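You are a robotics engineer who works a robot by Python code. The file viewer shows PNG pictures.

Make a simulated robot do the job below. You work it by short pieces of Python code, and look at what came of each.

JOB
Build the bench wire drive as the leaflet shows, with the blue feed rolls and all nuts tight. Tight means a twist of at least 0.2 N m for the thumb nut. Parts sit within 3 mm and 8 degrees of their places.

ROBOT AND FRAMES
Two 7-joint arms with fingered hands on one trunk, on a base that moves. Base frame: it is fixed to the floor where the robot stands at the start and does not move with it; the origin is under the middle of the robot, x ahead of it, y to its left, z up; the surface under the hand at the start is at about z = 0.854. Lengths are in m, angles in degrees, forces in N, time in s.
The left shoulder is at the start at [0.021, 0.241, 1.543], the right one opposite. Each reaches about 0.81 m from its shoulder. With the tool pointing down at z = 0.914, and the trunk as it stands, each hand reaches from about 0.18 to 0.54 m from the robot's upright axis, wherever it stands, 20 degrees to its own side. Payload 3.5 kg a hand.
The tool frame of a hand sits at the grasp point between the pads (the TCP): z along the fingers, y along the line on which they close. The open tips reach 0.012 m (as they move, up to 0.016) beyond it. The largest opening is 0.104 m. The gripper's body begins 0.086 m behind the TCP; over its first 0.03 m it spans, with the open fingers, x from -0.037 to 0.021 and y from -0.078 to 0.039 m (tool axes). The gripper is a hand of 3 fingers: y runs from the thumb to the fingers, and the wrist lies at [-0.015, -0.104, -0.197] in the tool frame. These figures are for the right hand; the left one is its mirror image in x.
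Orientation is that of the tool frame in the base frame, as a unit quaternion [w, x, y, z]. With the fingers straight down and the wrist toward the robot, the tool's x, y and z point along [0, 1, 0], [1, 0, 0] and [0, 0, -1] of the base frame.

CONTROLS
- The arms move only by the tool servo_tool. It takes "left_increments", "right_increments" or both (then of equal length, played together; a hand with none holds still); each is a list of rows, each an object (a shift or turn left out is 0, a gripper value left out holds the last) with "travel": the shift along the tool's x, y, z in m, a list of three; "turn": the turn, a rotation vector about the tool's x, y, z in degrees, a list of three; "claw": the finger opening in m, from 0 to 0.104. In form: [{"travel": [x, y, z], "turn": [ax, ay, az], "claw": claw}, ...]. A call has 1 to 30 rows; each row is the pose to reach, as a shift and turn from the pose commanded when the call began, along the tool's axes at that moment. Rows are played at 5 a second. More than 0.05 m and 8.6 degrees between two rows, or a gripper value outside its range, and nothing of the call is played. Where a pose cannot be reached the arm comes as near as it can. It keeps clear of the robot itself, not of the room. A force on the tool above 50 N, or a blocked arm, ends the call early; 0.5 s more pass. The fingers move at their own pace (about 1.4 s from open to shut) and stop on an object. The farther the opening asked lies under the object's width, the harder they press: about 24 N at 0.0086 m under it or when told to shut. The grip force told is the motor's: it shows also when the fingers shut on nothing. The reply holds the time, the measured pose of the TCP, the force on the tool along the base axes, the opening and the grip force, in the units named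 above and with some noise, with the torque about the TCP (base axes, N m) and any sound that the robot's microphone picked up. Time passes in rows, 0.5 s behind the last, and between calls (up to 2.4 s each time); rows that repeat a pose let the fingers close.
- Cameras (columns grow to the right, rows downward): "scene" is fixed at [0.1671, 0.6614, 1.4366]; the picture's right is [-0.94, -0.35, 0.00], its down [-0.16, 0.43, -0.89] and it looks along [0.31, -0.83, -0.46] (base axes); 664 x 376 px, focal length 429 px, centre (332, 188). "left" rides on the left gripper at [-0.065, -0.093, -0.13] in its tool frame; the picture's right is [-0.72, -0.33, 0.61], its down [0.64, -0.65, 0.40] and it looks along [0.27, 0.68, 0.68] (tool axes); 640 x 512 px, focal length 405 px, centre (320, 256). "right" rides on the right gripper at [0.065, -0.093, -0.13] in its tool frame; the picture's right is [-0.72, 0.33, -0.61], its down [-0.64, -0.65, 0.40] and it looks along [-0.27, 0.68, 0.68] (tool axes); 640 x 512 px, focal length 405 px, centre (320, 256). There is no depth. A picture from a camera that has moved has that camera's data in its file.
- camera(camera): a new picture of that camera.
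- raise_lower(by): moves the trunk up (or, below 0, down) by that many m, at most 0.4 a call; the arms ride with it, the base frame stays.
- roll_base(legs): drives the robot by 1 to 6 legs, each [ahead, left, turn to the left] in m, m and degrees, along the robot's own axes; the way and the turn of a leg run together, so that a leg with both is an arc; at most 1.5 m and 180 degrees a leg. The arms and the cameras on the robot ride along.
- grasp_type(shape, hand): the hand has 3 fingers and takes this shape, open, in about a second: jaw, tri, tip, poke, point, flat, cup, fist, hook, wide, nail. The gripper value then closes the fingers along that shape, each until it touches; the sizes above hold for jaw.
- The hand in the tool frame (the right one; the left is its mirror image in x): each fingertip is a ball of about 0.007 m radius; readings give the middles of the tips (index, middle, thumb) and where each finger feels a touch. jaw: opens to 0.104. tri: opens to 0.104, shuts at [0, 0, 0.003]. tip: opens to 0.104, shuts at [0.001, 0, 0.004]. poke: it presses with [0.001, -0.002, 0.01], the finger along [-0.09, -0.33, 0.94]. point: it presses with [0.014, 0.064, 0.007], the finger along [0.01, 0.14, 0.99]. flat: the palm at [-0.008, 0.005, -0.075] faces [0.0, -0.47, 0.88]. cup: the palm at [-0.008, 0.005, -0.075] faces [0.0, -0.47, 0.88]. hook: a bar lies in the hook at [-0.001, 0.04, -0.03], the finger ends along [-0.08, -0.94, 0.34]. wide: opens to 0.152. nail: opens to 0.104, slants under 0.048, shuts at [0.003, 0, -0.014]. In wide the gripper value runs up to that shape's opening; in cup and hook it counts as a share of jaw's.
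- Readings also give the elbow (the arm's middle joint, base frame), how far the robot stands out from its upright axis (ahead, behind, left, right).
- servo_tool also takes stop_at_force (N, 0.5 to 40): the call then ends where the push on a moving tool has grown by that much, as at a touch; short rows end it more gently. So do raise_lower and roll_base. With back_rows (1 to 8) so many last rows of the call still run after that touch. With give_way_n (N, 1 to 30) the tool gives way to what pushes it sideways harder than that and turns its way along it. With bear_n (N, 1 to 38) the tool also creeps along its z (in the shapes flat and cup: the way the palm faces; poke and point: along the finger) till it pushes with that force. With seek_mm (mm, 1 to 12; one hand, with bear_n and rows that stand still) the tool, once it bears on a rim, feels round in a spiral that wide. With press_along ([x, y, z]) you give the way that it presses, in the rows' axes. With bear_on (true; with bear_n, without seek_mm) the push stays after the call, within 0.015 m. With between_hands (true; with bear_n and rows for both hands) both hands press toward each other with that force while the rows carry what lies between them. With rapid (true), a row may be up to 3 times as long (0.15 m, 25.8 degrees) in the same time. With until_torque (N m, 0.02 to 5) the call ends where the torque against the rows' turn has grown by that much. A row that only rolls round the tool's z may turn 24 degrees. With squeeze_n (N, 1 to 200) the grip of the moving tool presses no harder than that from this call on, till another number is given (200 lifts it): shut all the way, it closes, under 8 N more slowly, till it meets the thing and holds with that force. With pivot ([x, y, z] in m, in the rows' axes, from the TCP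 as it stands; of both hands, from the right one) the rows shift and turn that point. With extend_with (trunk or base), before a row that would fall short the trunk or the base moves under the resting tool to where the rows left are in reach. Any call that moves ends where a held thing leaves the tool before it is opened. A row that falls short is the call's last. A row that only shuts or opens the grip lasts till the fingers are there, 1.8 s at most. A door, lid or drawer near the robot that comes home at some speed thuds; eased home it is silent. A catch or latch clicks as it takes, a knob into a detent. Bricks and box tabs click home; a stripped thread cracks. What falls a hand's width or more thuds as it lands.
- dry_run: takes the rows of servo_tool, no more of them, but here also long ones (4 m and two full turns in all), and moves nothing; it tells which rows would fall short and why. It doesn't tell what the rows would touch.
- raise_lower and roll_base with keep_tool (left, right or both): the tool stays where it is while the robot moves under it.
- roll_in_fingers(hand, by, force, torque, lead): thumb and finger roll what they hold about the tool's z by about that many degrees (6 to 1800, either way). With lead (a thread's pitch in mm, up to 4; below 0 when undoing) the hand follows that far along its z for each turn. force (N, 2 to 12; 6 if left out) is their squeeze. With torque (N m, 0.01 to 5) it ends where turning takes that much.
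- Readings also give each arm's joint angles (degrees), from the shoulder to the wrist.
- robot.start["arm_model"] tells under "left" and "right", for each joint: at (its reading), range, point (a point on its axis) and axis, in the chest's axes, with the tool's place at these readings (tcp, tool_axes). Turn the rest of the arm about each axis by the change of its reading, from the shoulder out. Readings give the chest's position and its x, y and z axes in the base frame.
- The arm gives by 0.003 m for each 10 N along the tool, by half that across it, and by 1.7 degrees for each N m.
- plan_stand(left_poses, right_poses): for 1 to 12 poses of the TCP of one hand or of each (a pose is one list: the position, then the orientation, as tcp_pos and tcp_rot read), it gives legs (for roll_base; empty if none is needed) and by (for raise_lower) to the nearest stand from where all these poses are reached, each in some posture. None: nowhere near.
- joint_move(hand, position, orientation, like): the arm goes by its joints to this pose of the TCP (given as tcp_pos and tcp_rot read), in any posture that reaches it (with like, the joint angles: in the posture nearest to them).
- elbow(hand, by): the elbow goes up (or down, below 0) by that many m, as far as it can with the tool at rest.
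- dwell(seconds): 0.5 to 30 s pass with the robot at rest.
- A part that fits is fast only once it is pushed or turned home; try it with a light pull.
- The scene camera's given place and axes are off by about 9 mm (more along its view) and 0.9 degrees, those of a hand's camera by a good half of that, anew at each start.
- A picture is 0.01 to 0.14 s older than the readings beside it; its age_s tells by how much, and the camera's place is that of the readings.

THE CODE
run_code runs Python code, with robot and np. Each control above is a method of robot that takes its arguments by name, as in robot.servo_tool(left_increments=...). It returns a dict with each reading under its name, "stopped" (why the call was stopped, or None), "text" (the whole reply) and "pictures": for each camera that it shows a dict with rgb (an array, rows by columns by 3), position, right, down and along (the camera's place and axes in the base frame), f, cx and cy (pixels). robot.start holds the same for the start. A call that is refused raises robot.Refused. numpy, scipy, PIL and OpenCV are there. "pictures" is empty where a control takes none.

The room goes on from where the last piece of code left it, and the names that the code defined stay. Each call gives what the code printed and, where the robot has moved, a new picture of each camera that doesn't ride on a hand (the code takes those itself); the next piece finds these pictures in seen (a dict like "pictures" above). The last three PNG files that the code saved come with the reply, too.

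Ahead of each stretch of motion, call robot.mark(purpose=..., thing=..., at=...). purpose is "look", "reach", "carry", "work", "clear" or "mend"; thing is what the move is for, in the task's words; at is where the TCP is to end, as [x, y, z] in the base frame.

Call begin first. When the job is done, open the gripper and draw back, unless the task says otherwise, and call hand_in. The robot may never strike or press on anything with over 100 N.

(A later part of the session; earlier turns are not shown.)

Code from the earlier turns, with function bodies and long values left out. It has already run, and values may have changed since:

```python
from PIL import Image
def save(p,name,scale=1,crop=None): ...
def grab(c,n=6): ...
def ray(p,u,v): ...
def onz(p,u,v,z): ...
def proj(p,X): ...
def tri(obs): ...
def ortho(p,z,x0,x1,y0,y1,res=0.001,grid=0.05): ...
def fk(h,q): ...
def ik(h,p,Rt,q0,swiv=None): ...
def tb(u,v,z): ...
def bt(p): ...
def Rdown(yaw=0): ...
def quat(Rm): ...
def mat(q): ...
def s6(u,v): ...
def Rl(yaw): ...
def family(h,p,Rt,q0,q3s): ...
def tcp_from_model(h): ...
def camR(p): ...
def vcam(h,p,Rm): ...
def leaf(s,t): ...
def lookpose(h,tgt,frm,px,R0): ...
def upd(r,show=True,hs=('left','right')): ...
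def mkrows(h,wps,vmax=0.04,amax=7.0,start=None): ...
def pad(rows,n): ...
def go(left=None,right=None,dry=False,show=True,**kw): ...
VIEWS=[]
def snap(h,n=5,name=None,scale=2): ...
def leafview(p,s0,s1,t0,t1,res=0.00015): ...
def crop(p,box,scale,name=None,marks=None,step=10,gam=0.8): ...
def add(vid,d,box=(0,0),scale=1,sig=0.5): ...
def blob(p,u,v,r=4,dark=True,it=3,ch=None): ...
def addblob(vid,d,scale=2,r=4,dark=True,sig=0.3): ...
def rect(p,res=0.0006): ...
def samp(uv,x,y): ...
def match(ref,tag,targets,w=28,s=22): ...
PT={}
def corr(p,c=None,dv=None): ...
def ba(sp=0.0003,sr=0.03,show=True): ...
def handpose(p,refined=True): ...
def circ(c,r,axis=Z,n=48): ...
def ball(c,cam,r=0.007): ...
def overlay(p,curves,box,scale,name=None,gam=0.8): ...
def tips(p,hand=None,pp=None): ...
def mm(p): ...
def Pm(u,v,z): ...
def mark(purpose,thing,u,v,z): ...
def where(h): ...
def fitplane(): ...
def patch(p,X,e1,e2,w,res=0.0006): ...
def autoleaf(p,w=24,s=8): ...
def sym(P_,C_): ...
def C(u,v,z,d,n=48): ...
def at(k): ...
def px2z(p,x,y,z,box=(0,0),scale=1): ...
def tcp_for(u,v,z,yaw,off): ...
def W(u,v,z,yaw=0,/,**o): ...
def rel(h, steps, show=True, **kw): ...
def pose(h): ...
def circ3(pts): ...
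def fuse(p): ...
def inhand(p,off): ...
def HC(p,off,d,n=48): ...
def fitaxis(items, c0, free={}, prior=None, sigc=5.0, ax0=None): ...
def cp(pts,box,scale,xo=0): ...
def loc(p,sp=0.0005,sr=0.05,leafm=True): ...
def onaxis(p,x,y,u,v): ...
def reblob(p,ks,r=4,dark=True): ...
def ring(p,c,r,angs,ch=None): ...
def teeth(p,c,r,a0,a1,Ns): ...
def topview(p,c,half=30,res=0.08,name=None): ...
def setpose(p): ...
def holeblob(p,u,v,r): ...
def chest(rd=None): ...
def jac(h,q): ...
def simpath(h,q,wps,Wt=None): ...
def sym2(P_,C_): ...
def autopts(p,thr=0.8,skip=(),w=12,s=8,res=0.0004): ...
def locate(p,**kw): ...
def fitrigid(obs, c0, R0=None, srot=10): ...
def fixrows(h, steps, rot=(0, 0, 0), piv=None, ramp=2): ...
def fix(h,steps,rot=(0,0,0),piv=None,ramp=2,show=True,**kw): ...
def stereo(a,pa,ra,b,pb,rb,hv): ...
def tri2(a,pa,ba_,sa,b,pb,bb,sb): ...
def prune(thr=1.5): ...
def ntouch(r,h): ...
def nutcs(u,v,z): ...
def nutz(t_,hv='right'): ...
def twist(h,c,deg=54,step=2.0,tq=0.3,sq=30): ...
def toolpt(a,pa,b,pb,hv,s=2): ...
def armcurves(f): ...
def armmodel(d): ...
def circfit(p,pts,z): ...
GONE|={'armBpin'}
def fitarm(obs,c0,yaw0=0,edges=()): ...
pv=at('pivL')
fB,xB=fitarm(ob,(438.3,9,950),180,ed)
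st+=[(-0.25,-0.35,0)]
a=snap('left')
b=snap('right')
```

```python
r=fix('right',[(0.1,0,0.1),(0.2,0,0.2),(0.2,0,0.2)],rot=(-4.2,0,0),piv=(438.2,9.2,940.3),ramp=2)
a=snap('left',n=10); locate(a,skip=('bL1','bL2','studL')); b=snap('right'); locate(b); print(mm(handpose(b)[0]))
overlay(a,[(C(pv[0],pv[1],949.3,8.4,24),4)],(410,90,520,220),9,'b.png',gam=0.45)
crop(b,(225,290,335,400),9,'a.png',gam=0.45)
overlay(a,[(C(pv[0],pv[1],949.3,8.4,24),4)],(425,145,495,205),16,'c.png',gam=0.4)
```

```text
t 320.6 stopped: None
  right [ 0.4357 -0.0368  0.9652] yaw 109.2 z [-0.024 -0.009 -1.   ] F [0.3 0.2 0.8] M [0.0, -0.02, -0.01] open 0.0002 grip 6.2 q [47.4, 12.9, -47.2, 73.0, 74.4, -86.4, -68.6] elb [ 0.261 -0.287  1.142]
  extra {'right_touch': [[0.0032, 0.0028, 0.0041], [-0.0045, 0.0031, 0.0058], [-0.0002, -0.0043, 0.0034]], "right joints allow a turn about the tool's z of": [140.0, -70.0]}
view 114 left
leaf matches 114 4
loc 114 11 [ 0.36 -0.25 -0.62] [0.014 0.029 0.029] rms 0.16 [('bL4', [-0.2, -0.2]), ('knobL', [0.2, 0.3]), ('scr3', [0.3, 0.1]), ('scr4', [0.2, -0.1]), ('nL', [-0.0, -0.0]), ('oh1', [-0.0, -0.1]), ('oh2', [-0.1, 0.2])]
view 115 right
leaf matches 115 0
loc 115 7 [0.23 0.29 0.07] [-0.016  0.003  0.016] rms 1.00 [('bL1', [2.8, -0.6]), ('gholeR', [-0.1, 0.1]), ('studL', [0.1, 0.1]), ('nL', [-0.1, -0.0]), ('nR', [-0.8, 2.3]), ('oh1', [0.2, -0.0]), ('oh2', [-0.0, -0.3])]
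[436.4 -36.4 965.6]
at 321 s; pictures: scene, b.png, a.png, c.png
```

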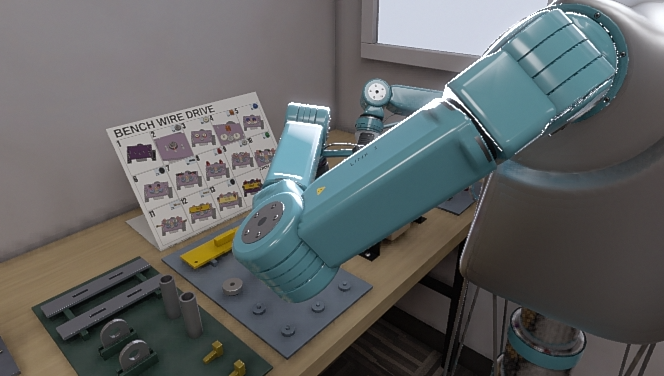

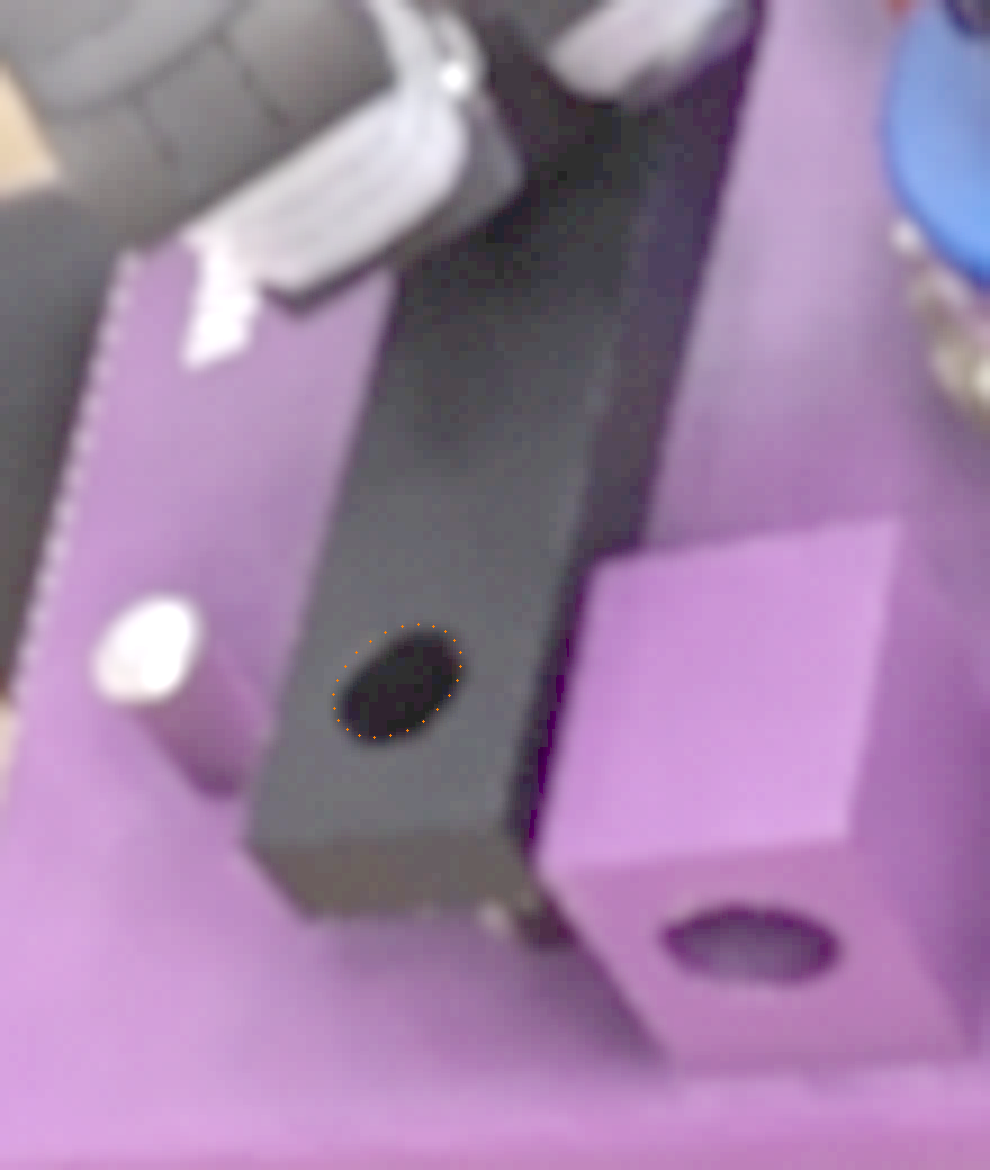

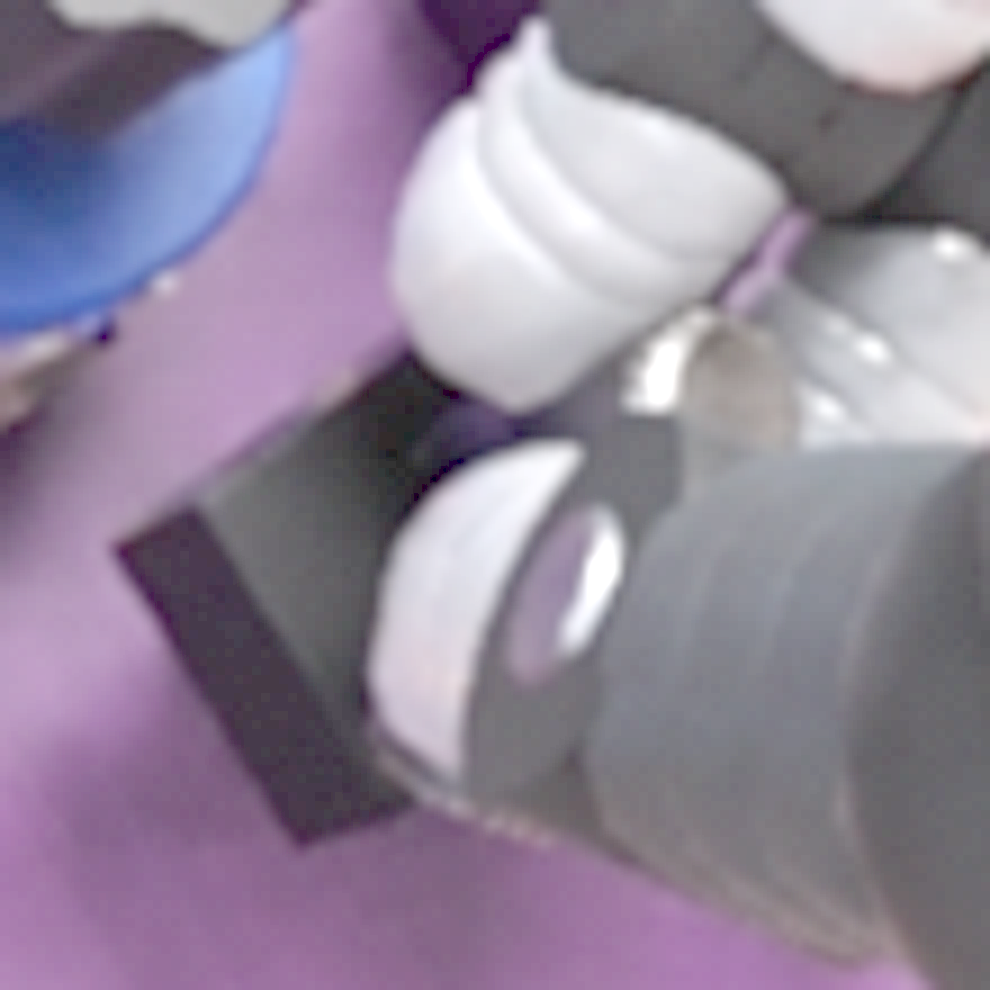

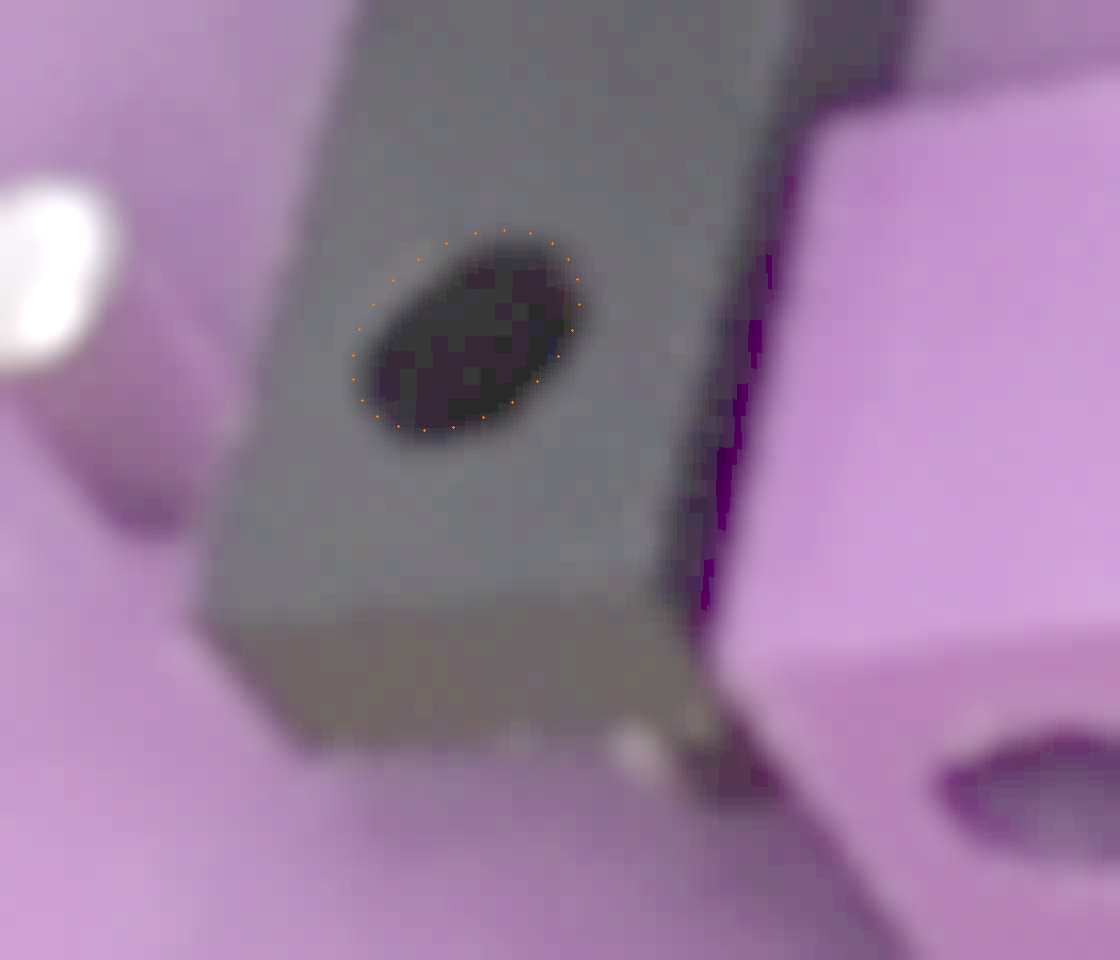

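```python
r=rel('right',[(0,0,-1),(0,0,-2),(0,0,-3)],stop_at_force=4)
a=snap('left',n=8); locate(a,skip=('bL1','bL2','studL')); b=snap('right'); locate(b,skip=('bL1','nR')); print(mm(handpose(b)[0]))
overlay(a,[(C(pv[0],pv[1],949.3,8.4,24),4),(C(pv[0],pv[1],946.3,8.4,24),0)],(410,90,520,220),9,'b.png',gam=0.45)
crop(b,(225,290,335,400),9,'a.png',gam=0.45)
```

```text
t 321.6 stopped: None
  right [ 0.4362 -0.0367  0.9632] yaw 109.2 z [-0.023 -0.008 -1.   ] F [-0.4 -0.   1.5] M [0.04, -0.01, 0.0] open 0.0002 grip 5.5 q [47.3, 12.9, -47.2, 72.6, 74.4, -86.2, -69.1] elb [ 0.258 -0.286  1.14 ]
  extra {'right_touch': [[0.0037, 0.0032, 0.0034], [-0.0042, 0.0027, 0.0077], [0.0, -0.0045, 0.0036]], "right joints allow a turn about the tool's z of": [140.0, -60.0]}
view 116 left
leaf matches 116 4
loc 116 12 [ 0.36 -0.25 -0.64] [0.015 0.031 0.029] rms 0.20 [('bL3', [0.5, 0.5]), ('bL4', [-0.2, -0.2]), ('knobL', [0.1, 0.3]), ('scr3', [0.3, 0.1]), ('scr4', [0.2, -0.1]), ('nL', [-0.0, -0.1]), ('oh1', [-0.0, -0.1]), ('oh2', [-0.1, 0.1])]
view 117 right
leaf matches 117 0
loc 117 5 [-0.11 -0.26 -0.21] [-0.013  0.006  0.059] rms 0.14 [('gholeR', [-0.0, 0.1]), ('studL', [0.3, 0.1]), ('nL', [0.0, 0.0]), ('oh1', [-0.2, -0.1]), ('oh2', [0.0, -0.0])]
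[436.5 -36.7 963. ]
at 322 s; pictures: scene, b.png, a.png
```

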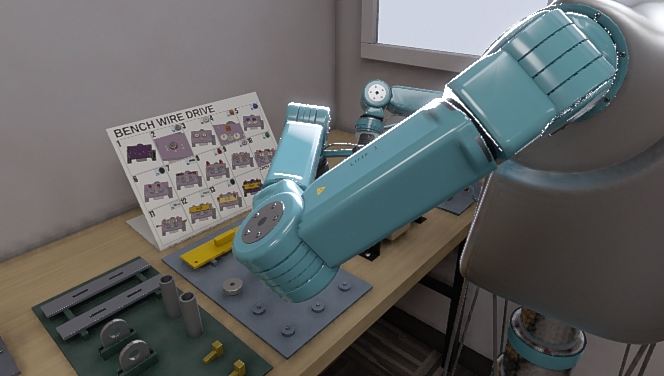

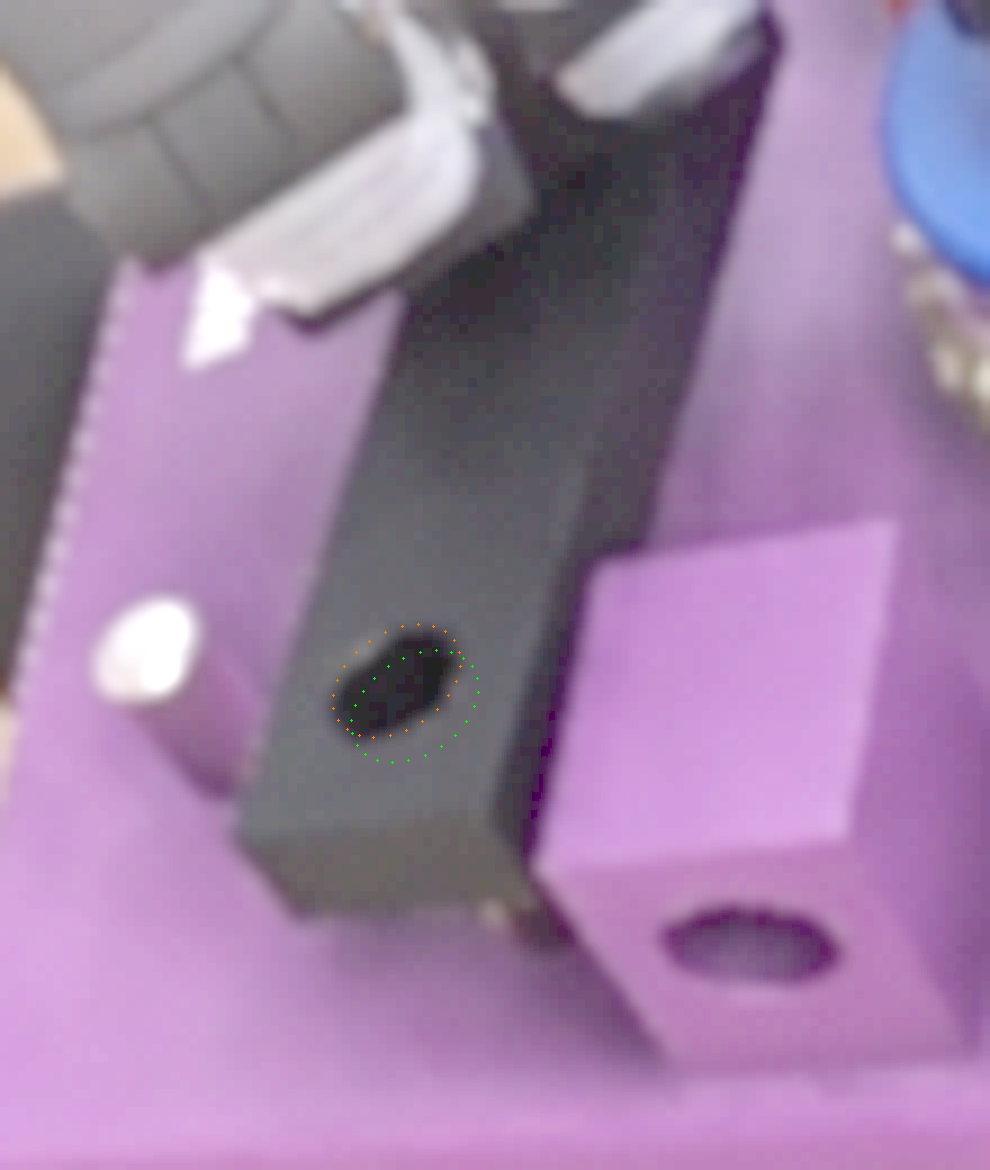

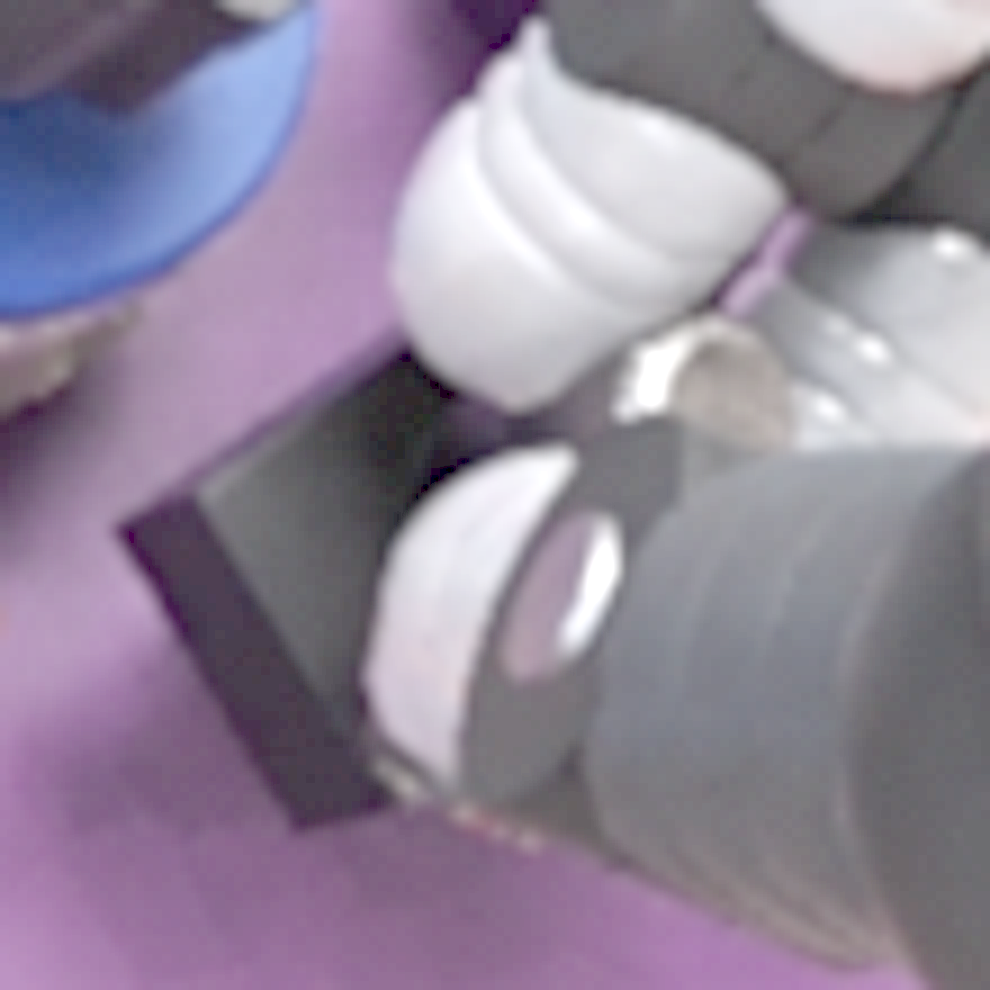

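```python
a1=a
mark('look','pressure arm',492,100,1000)
r=go(left=[W(492,100,1000,-98)])
a=snap('left',n=10,name='a.png'); locate(a,skip=('bL1','bL2','studL'))
q=proj(corr(a),Pm(438.35,9,945)).astype(int); print(q)
bx2=(q[0]-45,q[1]-45,q[0]+45,q[1]+45)
overlay(a,[(C(pv[0],pv[1],949.3,8.4,24),4),(C(pv[0],pv[1],922.3,8,24),3)],bx2,12,'b.png',gam=0.45)
```

```text
t 323.6 stopped: None
  left [0.4909 0.0991 1.0005] yaw -98.2 z [-0.002 -0.004 -1.   ] F [ 0.7 -0.6  0.9] M [-0.01, 0.02, -0.01] open 0.0546 grip 0.0 q [58.2, 24.7, -57.0, 70.5, 88.9, -77.0, -65.3] elb [0.28  0.342 1.196]
  extra {'right_touch': [[0.0042, 0.003, 0.0041], [-0.0052, 0.0039, 0.0046], [0.0002, -0.0038, 0.0019]], "left joints allow a turn about the tool's z of": [50.0, -230.0]}
view 118 left
leaf matches 118 3
loc 118 7 [-0.3  -0.66 -0.23] [ 0.009 -0.02  -0.013] rms 0.45 [('knobR', [0.4, 0.2]), ('scr3', [0.2, -0.8]), ('scr4', [0.2, -1.4]), ('nL', [-0.1, 0.0])]
[375 197]
at 324 s; pictures: scene, a.png, b.png
```

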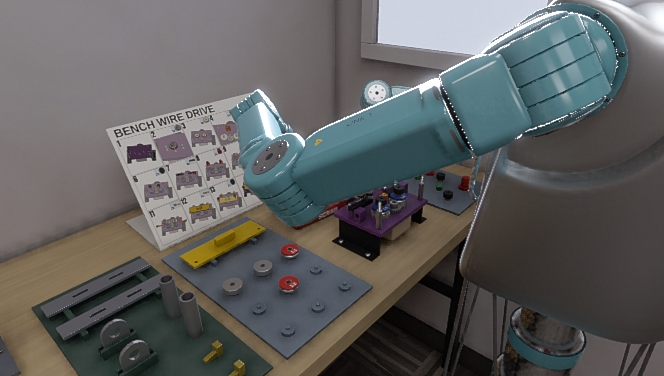

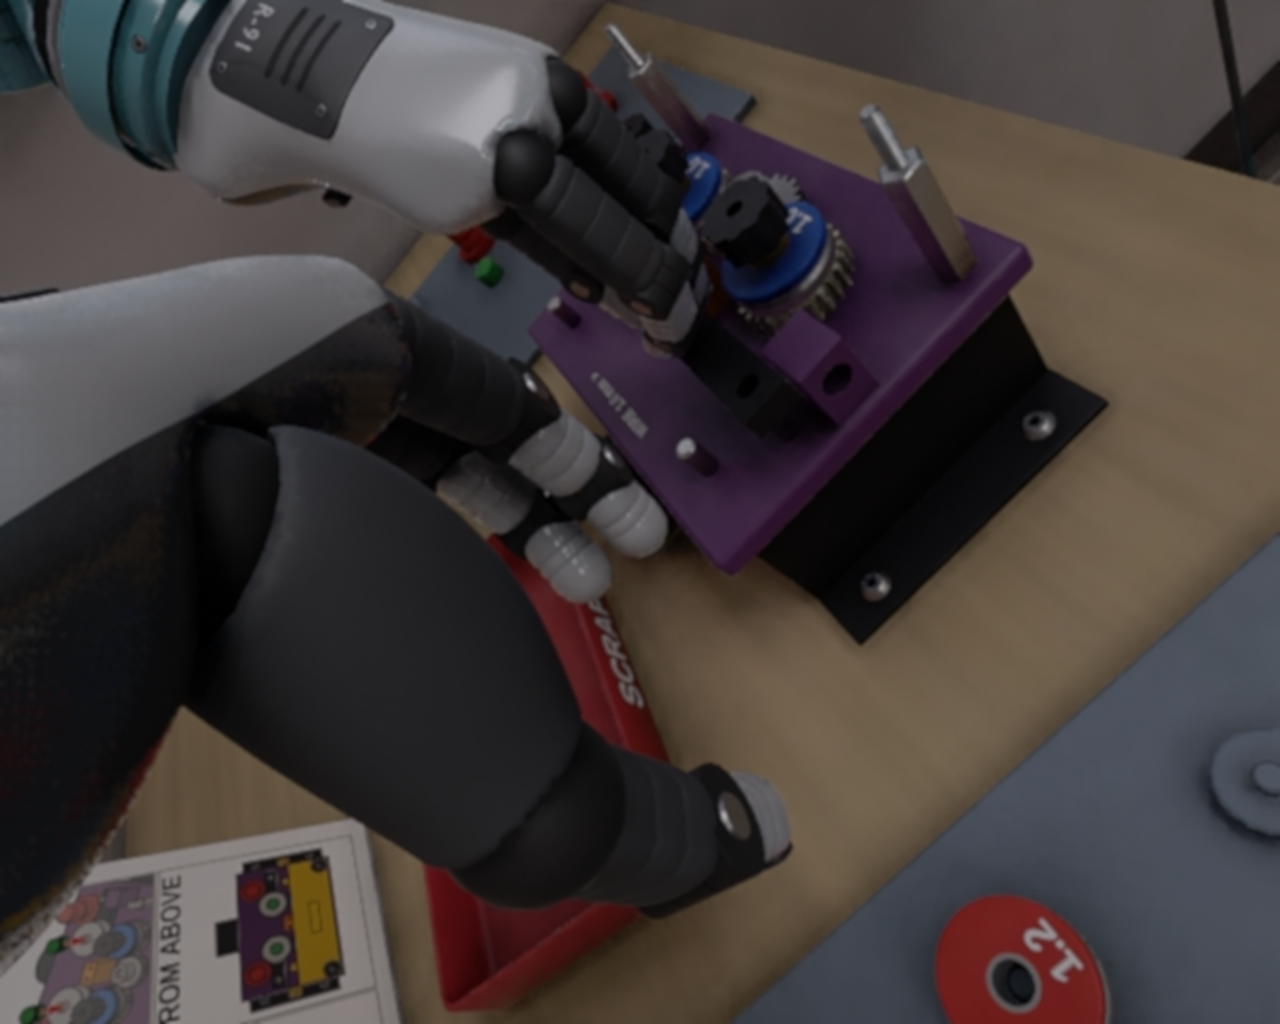

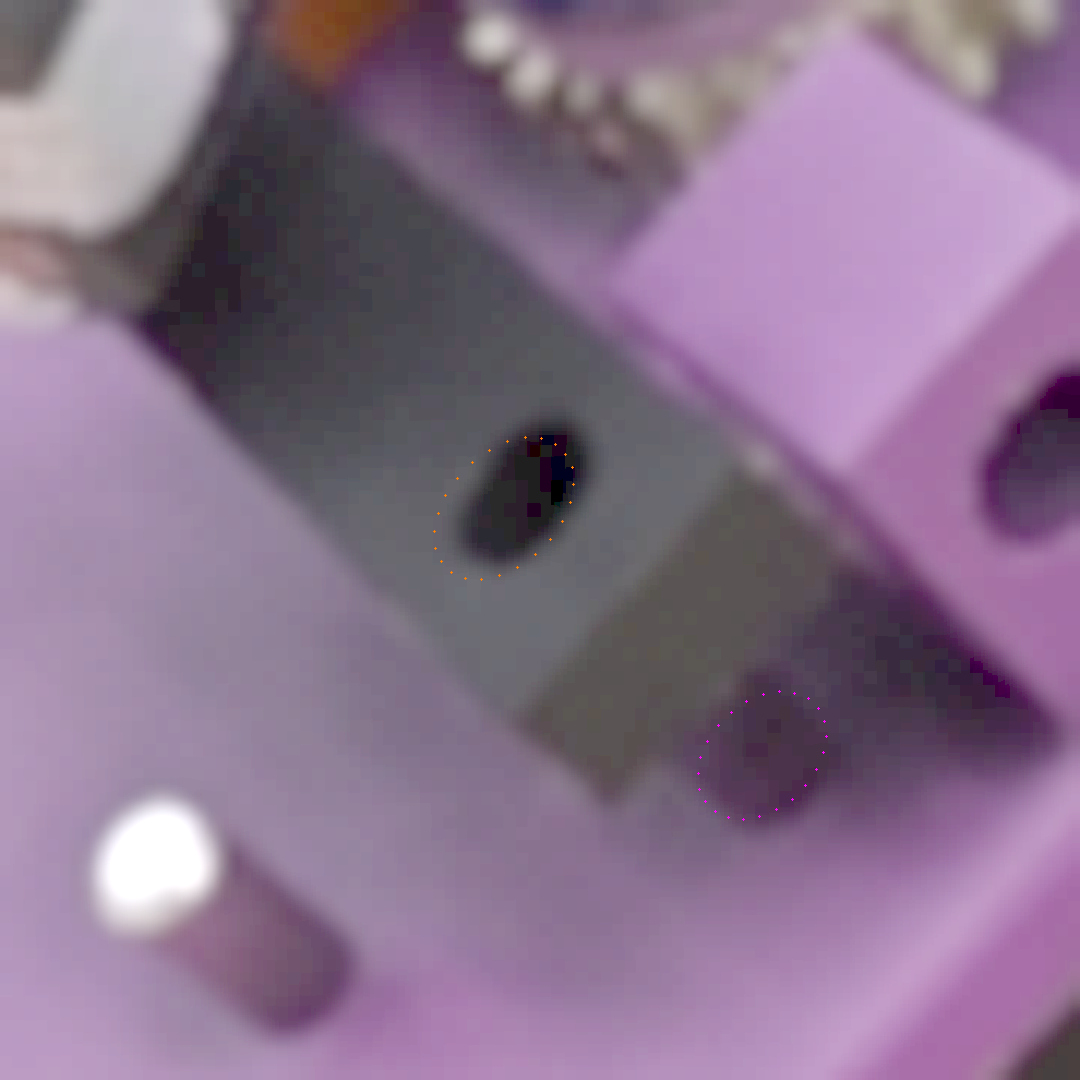

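```python
add(a['id'],{'knobL':(157,862),'bL4':(850,22),'bL3':(605,283),'bL2':(845,470),'bL1':(1087,205)},bx2[:2],12)
add(a['id'],{'studL':(869/2,112/2),'studR':(612/2,29/2)},sig=0.8); loc(a)
print('hole',tri2(a1,(395,685),(410,90),9,a,(527,490),bx2[:2],12))
print('hLb',tri2(a1,(297,918),(410,90),9,a,(612,810),bx2[:2],12),'hL',tri2(a1,(235,837),(410,90),9,a,(512,718),bx2[:2],12),'hR',tri2(a1,(495,815),(410,90),9,a,(742,462),bx2[:2],12))
b=snap('right',n=8); locate(b,skip=('bL1','nR'))
ob=[(b,cp([q],(225,290),9)[0],k) for k,q in dict(pR=(192,493),pRb=(116,531),pLb=(293,831),pin=(718,392)).items()]
ob+=[(a1,cp([q],(410,90),9)[0],k) for k,q in dict(hL=(235,837),hLb=(297,918),hR=(495,815),hole=(395,685),pRb=(782,35)).items()]
ob+=[(a,cp([q],bx2[:2],12)[0],k) for k,q in dict(hL=(512,718),hLb=(612,810),hR=(742,462),hole=(527,490)).items()]
ed=[(a1,cp([(403,295)],(410,90),9)[0],'hL','pL'),(a1,cp([(645,540)],(410,90),9)[0],'hRb','pRb'),(a,cp([(135,320)],bx2[:2],12)[0],'hL','pL'),(a,cp([(345,115)],bx2[:2],12)[0],'hR','pR')]
fB,xB=fitarm(ob,(438.3,9,950),180,ed)
```

```text
leaf matches 118 3
loc 118 14 [-0.59 -0.48 -0.04] [ 0.024 -0.009 -0.027] rms 0.59 [('knobR', [0.6, 0.1]), ('scr3', [0.6, -0.9]), ('scr4', [0.6, -1.5]), ('nL', [0.4, -0.2]), ('knobL', [0.1, -0.3]), ('bL4', [-1.0, 0.6]), ('bL3', [0.3, 0.6]), ('bL2', [-0.9, 0.2]), ('bL1', [-0.7, -0.3]), ('studL', [-0.3, 0.5]), ('studR', [-1.1, -0.6])]
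hole [437.3082  10.8825 951.0109]
hLb [446.4338  20.9068 940.8822] hL [446.4171  20.6846 950.5993] hR [429.4594  21.0933 950.5731]
view 119 right
leaf matches 119 0
loc 119 4 [-0.09 -0.08 -0.06] [-0.003 -0.013  0.007] rms 0.13 [('gholeR', [-0.1, 0.1]), ('nL', [-0.1, -0.1]), ('oh1', [0.0, 0.3]), ('oh2', [0.1, -0.2])]
hole [437.38  10.23 950.22] holeb [437.17  10.72 941.04] pin [434.71 -35.83 947.86] rot [ 2.97  1.37 -3.28] dims [  8.52   9.2  -10.85  59.37  20.73] sd [0.11 0.22 0.23 0.32 0.42 0.17] res [ 0.5 -0.1 -0.5  0.4  0.7 -0.1 -0.   0.2  0.2  0.4  0.   0.1 -0.6  0.1  0.8  0.1  0.3 -0.1 -0.7 -0.2 -0.5 -0.6  0.2  0.1 -0.3  0.2  0.1  0.1  0.1  1.1]
at 324 s; pictures: none, as the robot has not moved
```

```python
mark('carry','pressure arm',437.8,-38,946)
r=fix('right',[(0.5,-1.0,0.3),(1.05,-2.15,0.3),(1.05,-2.15,0.3)],rot=(-3.6,-1.0,2.3),piv=(437.2,10.9,941.2),ramp=2)
a=snap('left',n=10); locate(a); b=snap('right',n=8); locate(b,skip=('bL1','nR')); print(mm(handpose(b)[0]))
overlay(a,[(C(pv[0],pv[1],950.5,8.4,24),4),(C(pv[0],pv[1],922.3,8,24),3)],bx2,12,'b.png',gam=0.45)
crop(b,(225,290,335,400),9,'a.png',gam=0.45)
```

```text
t 324.4 stopped: None
  right [ 0.4385 -0.0362  0.9658] yaw 111.7 z [-0.005 -0.077 -0.997] F [-0.5  0.5  1.1] M [0.05, -0.01, -0.01] open 0.0002 grip 5.8 q [49.6, 11.6, -49.5, 71.7, 72.4, -88.3, -68.6] elb [ 0.269 -0.28   1.15 ]
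  extra {'right_touch': [[0.0032, 0.0027, 0.0044], [-0.0049, 0.003, 0.0041], [-0.0001, -0.0045, 0.0037]], "right joints allow a turn about the tool's z of": [140.0, -60.0]}
view 120 left
leaf matches 120 3
loc 120 14 [-0.52  0.17 -0.18] [-0.014 -0.    -0.034] rms 0.44 [('bL1', [-0.5, 0.1]), ('bL2', [-0.2, 0.1]), ('bL3', [0.7, -0.6]), ('bL4', [-0.4, 0.6]), ('knobL', [-0.1, 0.2]), ('knobR', [0.6, -0.1]), ('studL', [-0.2, 0.0]), ('studR', [0.1, -0.1]), ('scr3', [1.0, -0.5]), ('scr4', [0.7, -1.2]), ('nL', [0.2, -0.2])]
view 121 right
leaf matches 121 0
loc 121 4 [-0.87  0.27 -0.81] [-0.05   0.     0.023] rms 0.14 [('gholeR', [0.0, 0.2]), ('nL', [0.1, 0.1]), ('oh1', [-0.0, 0.1]), ('oh2', [-0.1, -0.3])]
[439.  -36.7 966.1]
at 324 s; pictures: scene, b.png, a.png
```

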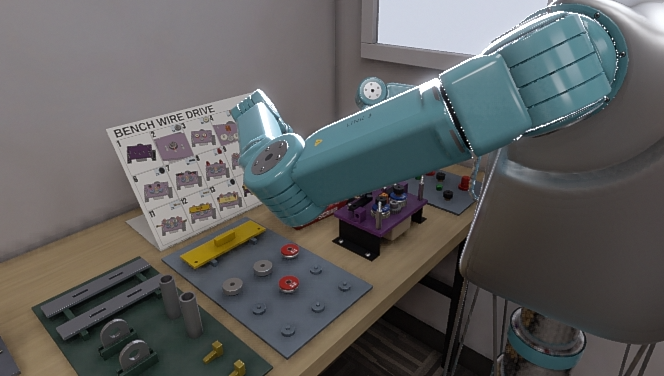

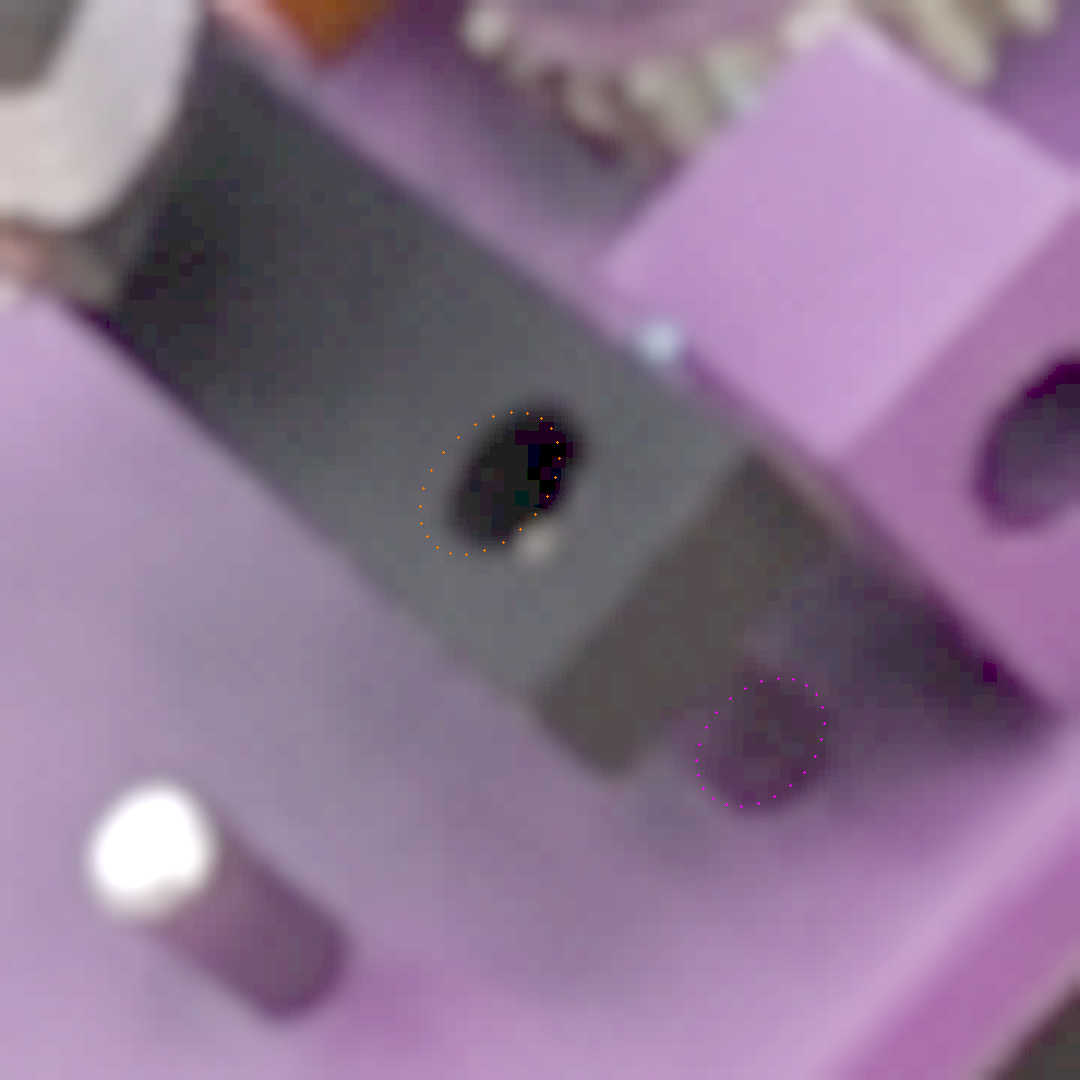

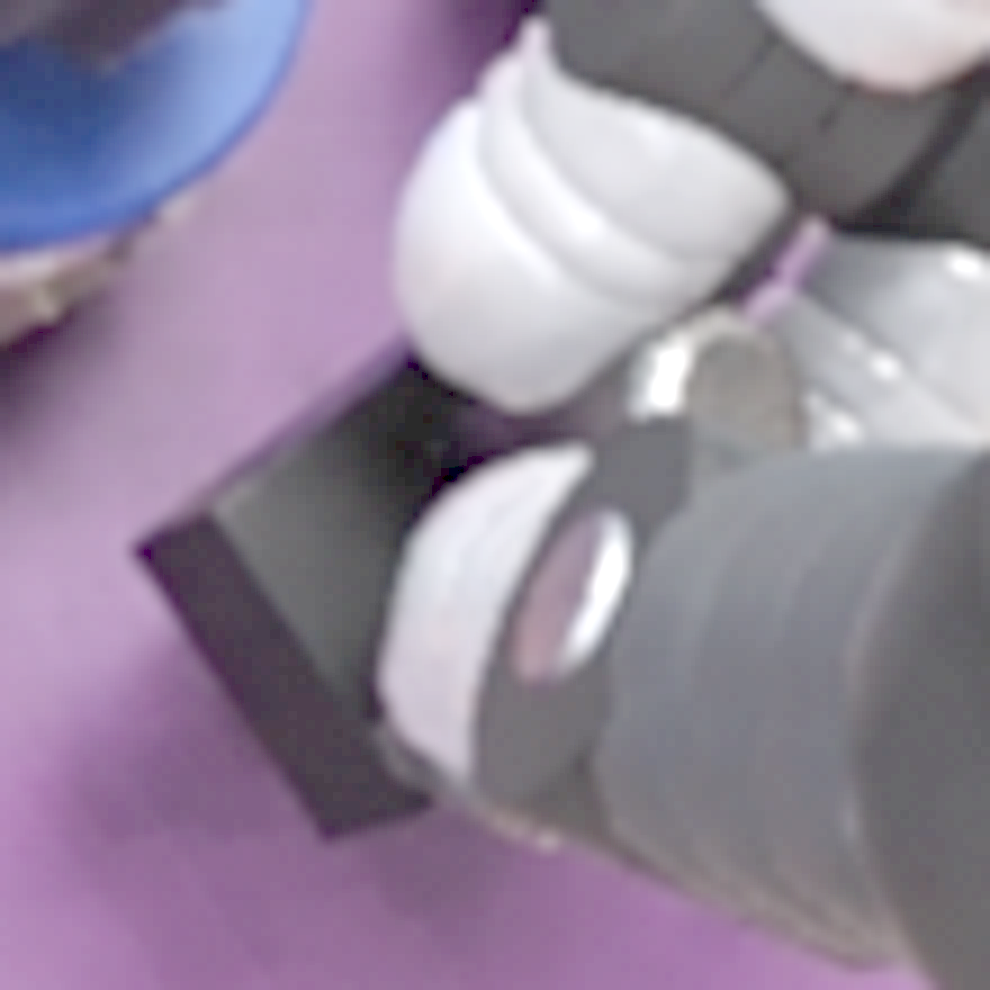

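```python
Image.fromarray(np.hstack([crop(VIEWS[i],(230,310,330,395),5,gam=0.45) for i in (117,119,121)])).save('a.png')
for i in (115,117,119,121): print(i,mm(handpose(VIEWS[i])[0]),np.array(VIEWS[i]['read']['right_fingertips'])*1000,VIEWS[i]['read'].get('right_touch'),bt(VIEWS[i]['read']['right_force']).round(1))
# earlier views of the left pivot
ims=[]
for i in (89,97,38,32):
    p=VIEWS[i]; q=proj(corr(p),Pm(pv[0],pv[1],932)).astype(int); ims.append(overlay(p,[(C(pv[0],pv[1],z,8,16),3) for z in (922.3,940.3)],(q[0]-20,q[1]-20,q[0]+20,q[1]+20),10,gam=0.6))
Image.fromarray(np.hstack(ims)).save('b.png')
```

```text
115 [436.4 -36.4 965.6] [[  8.7   6.3   4. ]
 [ -9.4   6.4   4.1]
 [  0.2 -10.3   2.6]] [[0.0032, 0.0028, 0.0041], [-0.0045, 0.0031, 0.0058], [-0.0002, -0.0043, 0.0034]] [0.3 0.2 0.8]
117 [436.5 -36.7 963. ] [[  8.7   6.3   4. ]
 [ -9.4   6.4   4.1]
 [  0.2 -10.3   2.6]] [[0.0037, 0.0032, 0.0034], [-0.0042, 0.0027, 0.0077], [0.0, -0.0045, 0.0036]] [-0.4 -0.   1.5]
119 [436.7 -36.8 962.4] [[  8.7   6.3   4. ]
 [ -9.4   6.4   4.1]
 [  0.2 -10.3   2.6]] [[0.0042, 0.003, 0.0041], [-0.0052, 0.0039, 0.0046], [0.0002, -0.0038, 0.0019]] [-0.9  0.7  0.3]
121 [439.  -36.7 966.1] [[ 8.7  6.3  4. ]
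 [-9.4  6.4  4.1]
 [-0.8 -9.5  3.3]] [[0.0032, 0.0027, 0.0044], [-0.0049, 0.003, 0.0041], [-0.0001, -0.0045, 0.0037]] [-0.5  0.5  1.1]
at 324 s; pictures: a.png, b.png
```

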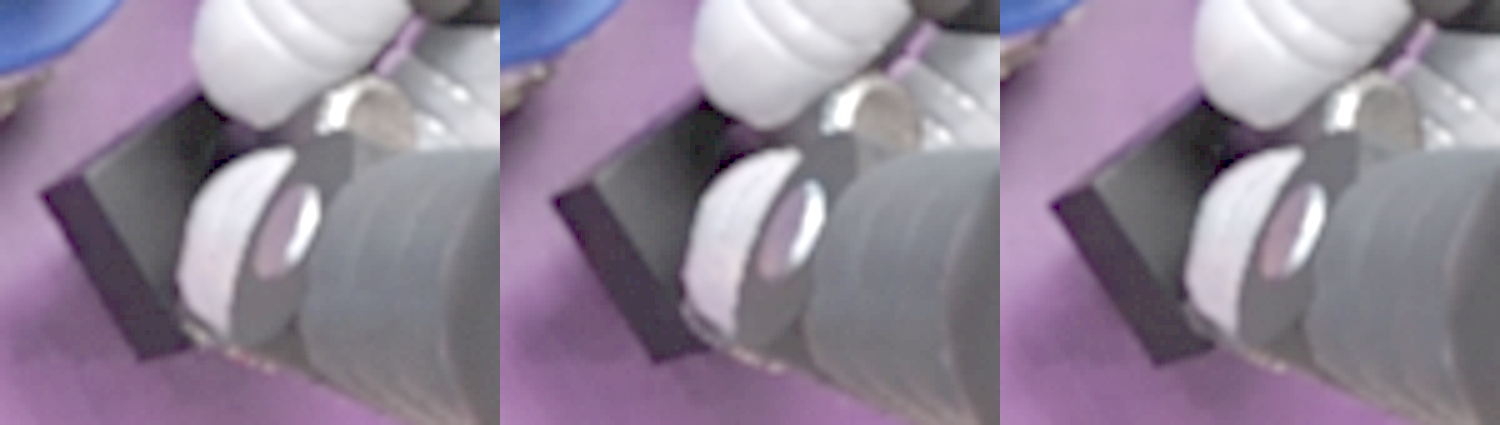

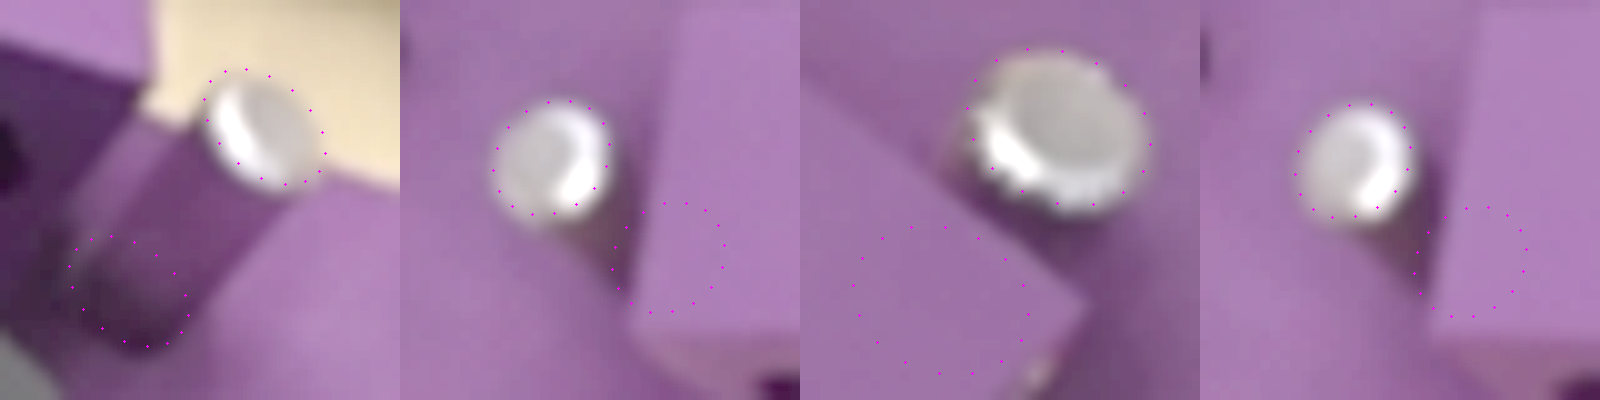

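```python
a=snap('left',n=16); locate(a); b=snap('right',n=12); locate(b,skip=('bL1','nR'))
ks=[k for k in PT if not k.startswith('lf') and k not in GONE]
im=overlay(b,[np.array([PT[k]]) for k in ks],(0,100,400,512),3,gam=0.6); Image.fromarray(im).save('a.png')
crop(b,(230,310,320,395),12,'b.png',gam=0.45)
crop(a,(335,150,405,225),15,'c.png',gam=0.45)
```

```text
view 122 left
leaf matches 122 3
loc 122 14 [-0.53  0.17 -0.18] [-0.014  0.    -0.033] rms 0.44 [('bL1', [-0.5, 0.1]), ('bL2', [-0.2, 0.1]), ('bL3', [0.7, -0.6]), ('bL4', [-0.4, 0.6]), ('knobL', [-0.1, 0.2]), ('knobR', [0.6, -0.1]), ('studL', [-0.2, 0.0]), ('studR', [0.1, -0.1]), ('scr3', [1.0, -0.5]), ('scr4', [0.7, -1.2]), ('nL', [0.2, -0.2])]
view 123 right
leaf matches 123 0
loc 123 4 [-0.87  0.27 -0.81] [-0.049  0.     0.023] rms 0.14 [('gholeR', [0.0, 0.2]), ('nL', [0.1, 0.1]), ('oh1', [-0.0, 0.1]), ('oh2', [-0.1, -0.3])]
at 324 s; pictures: a.png, b.png, c.png
```

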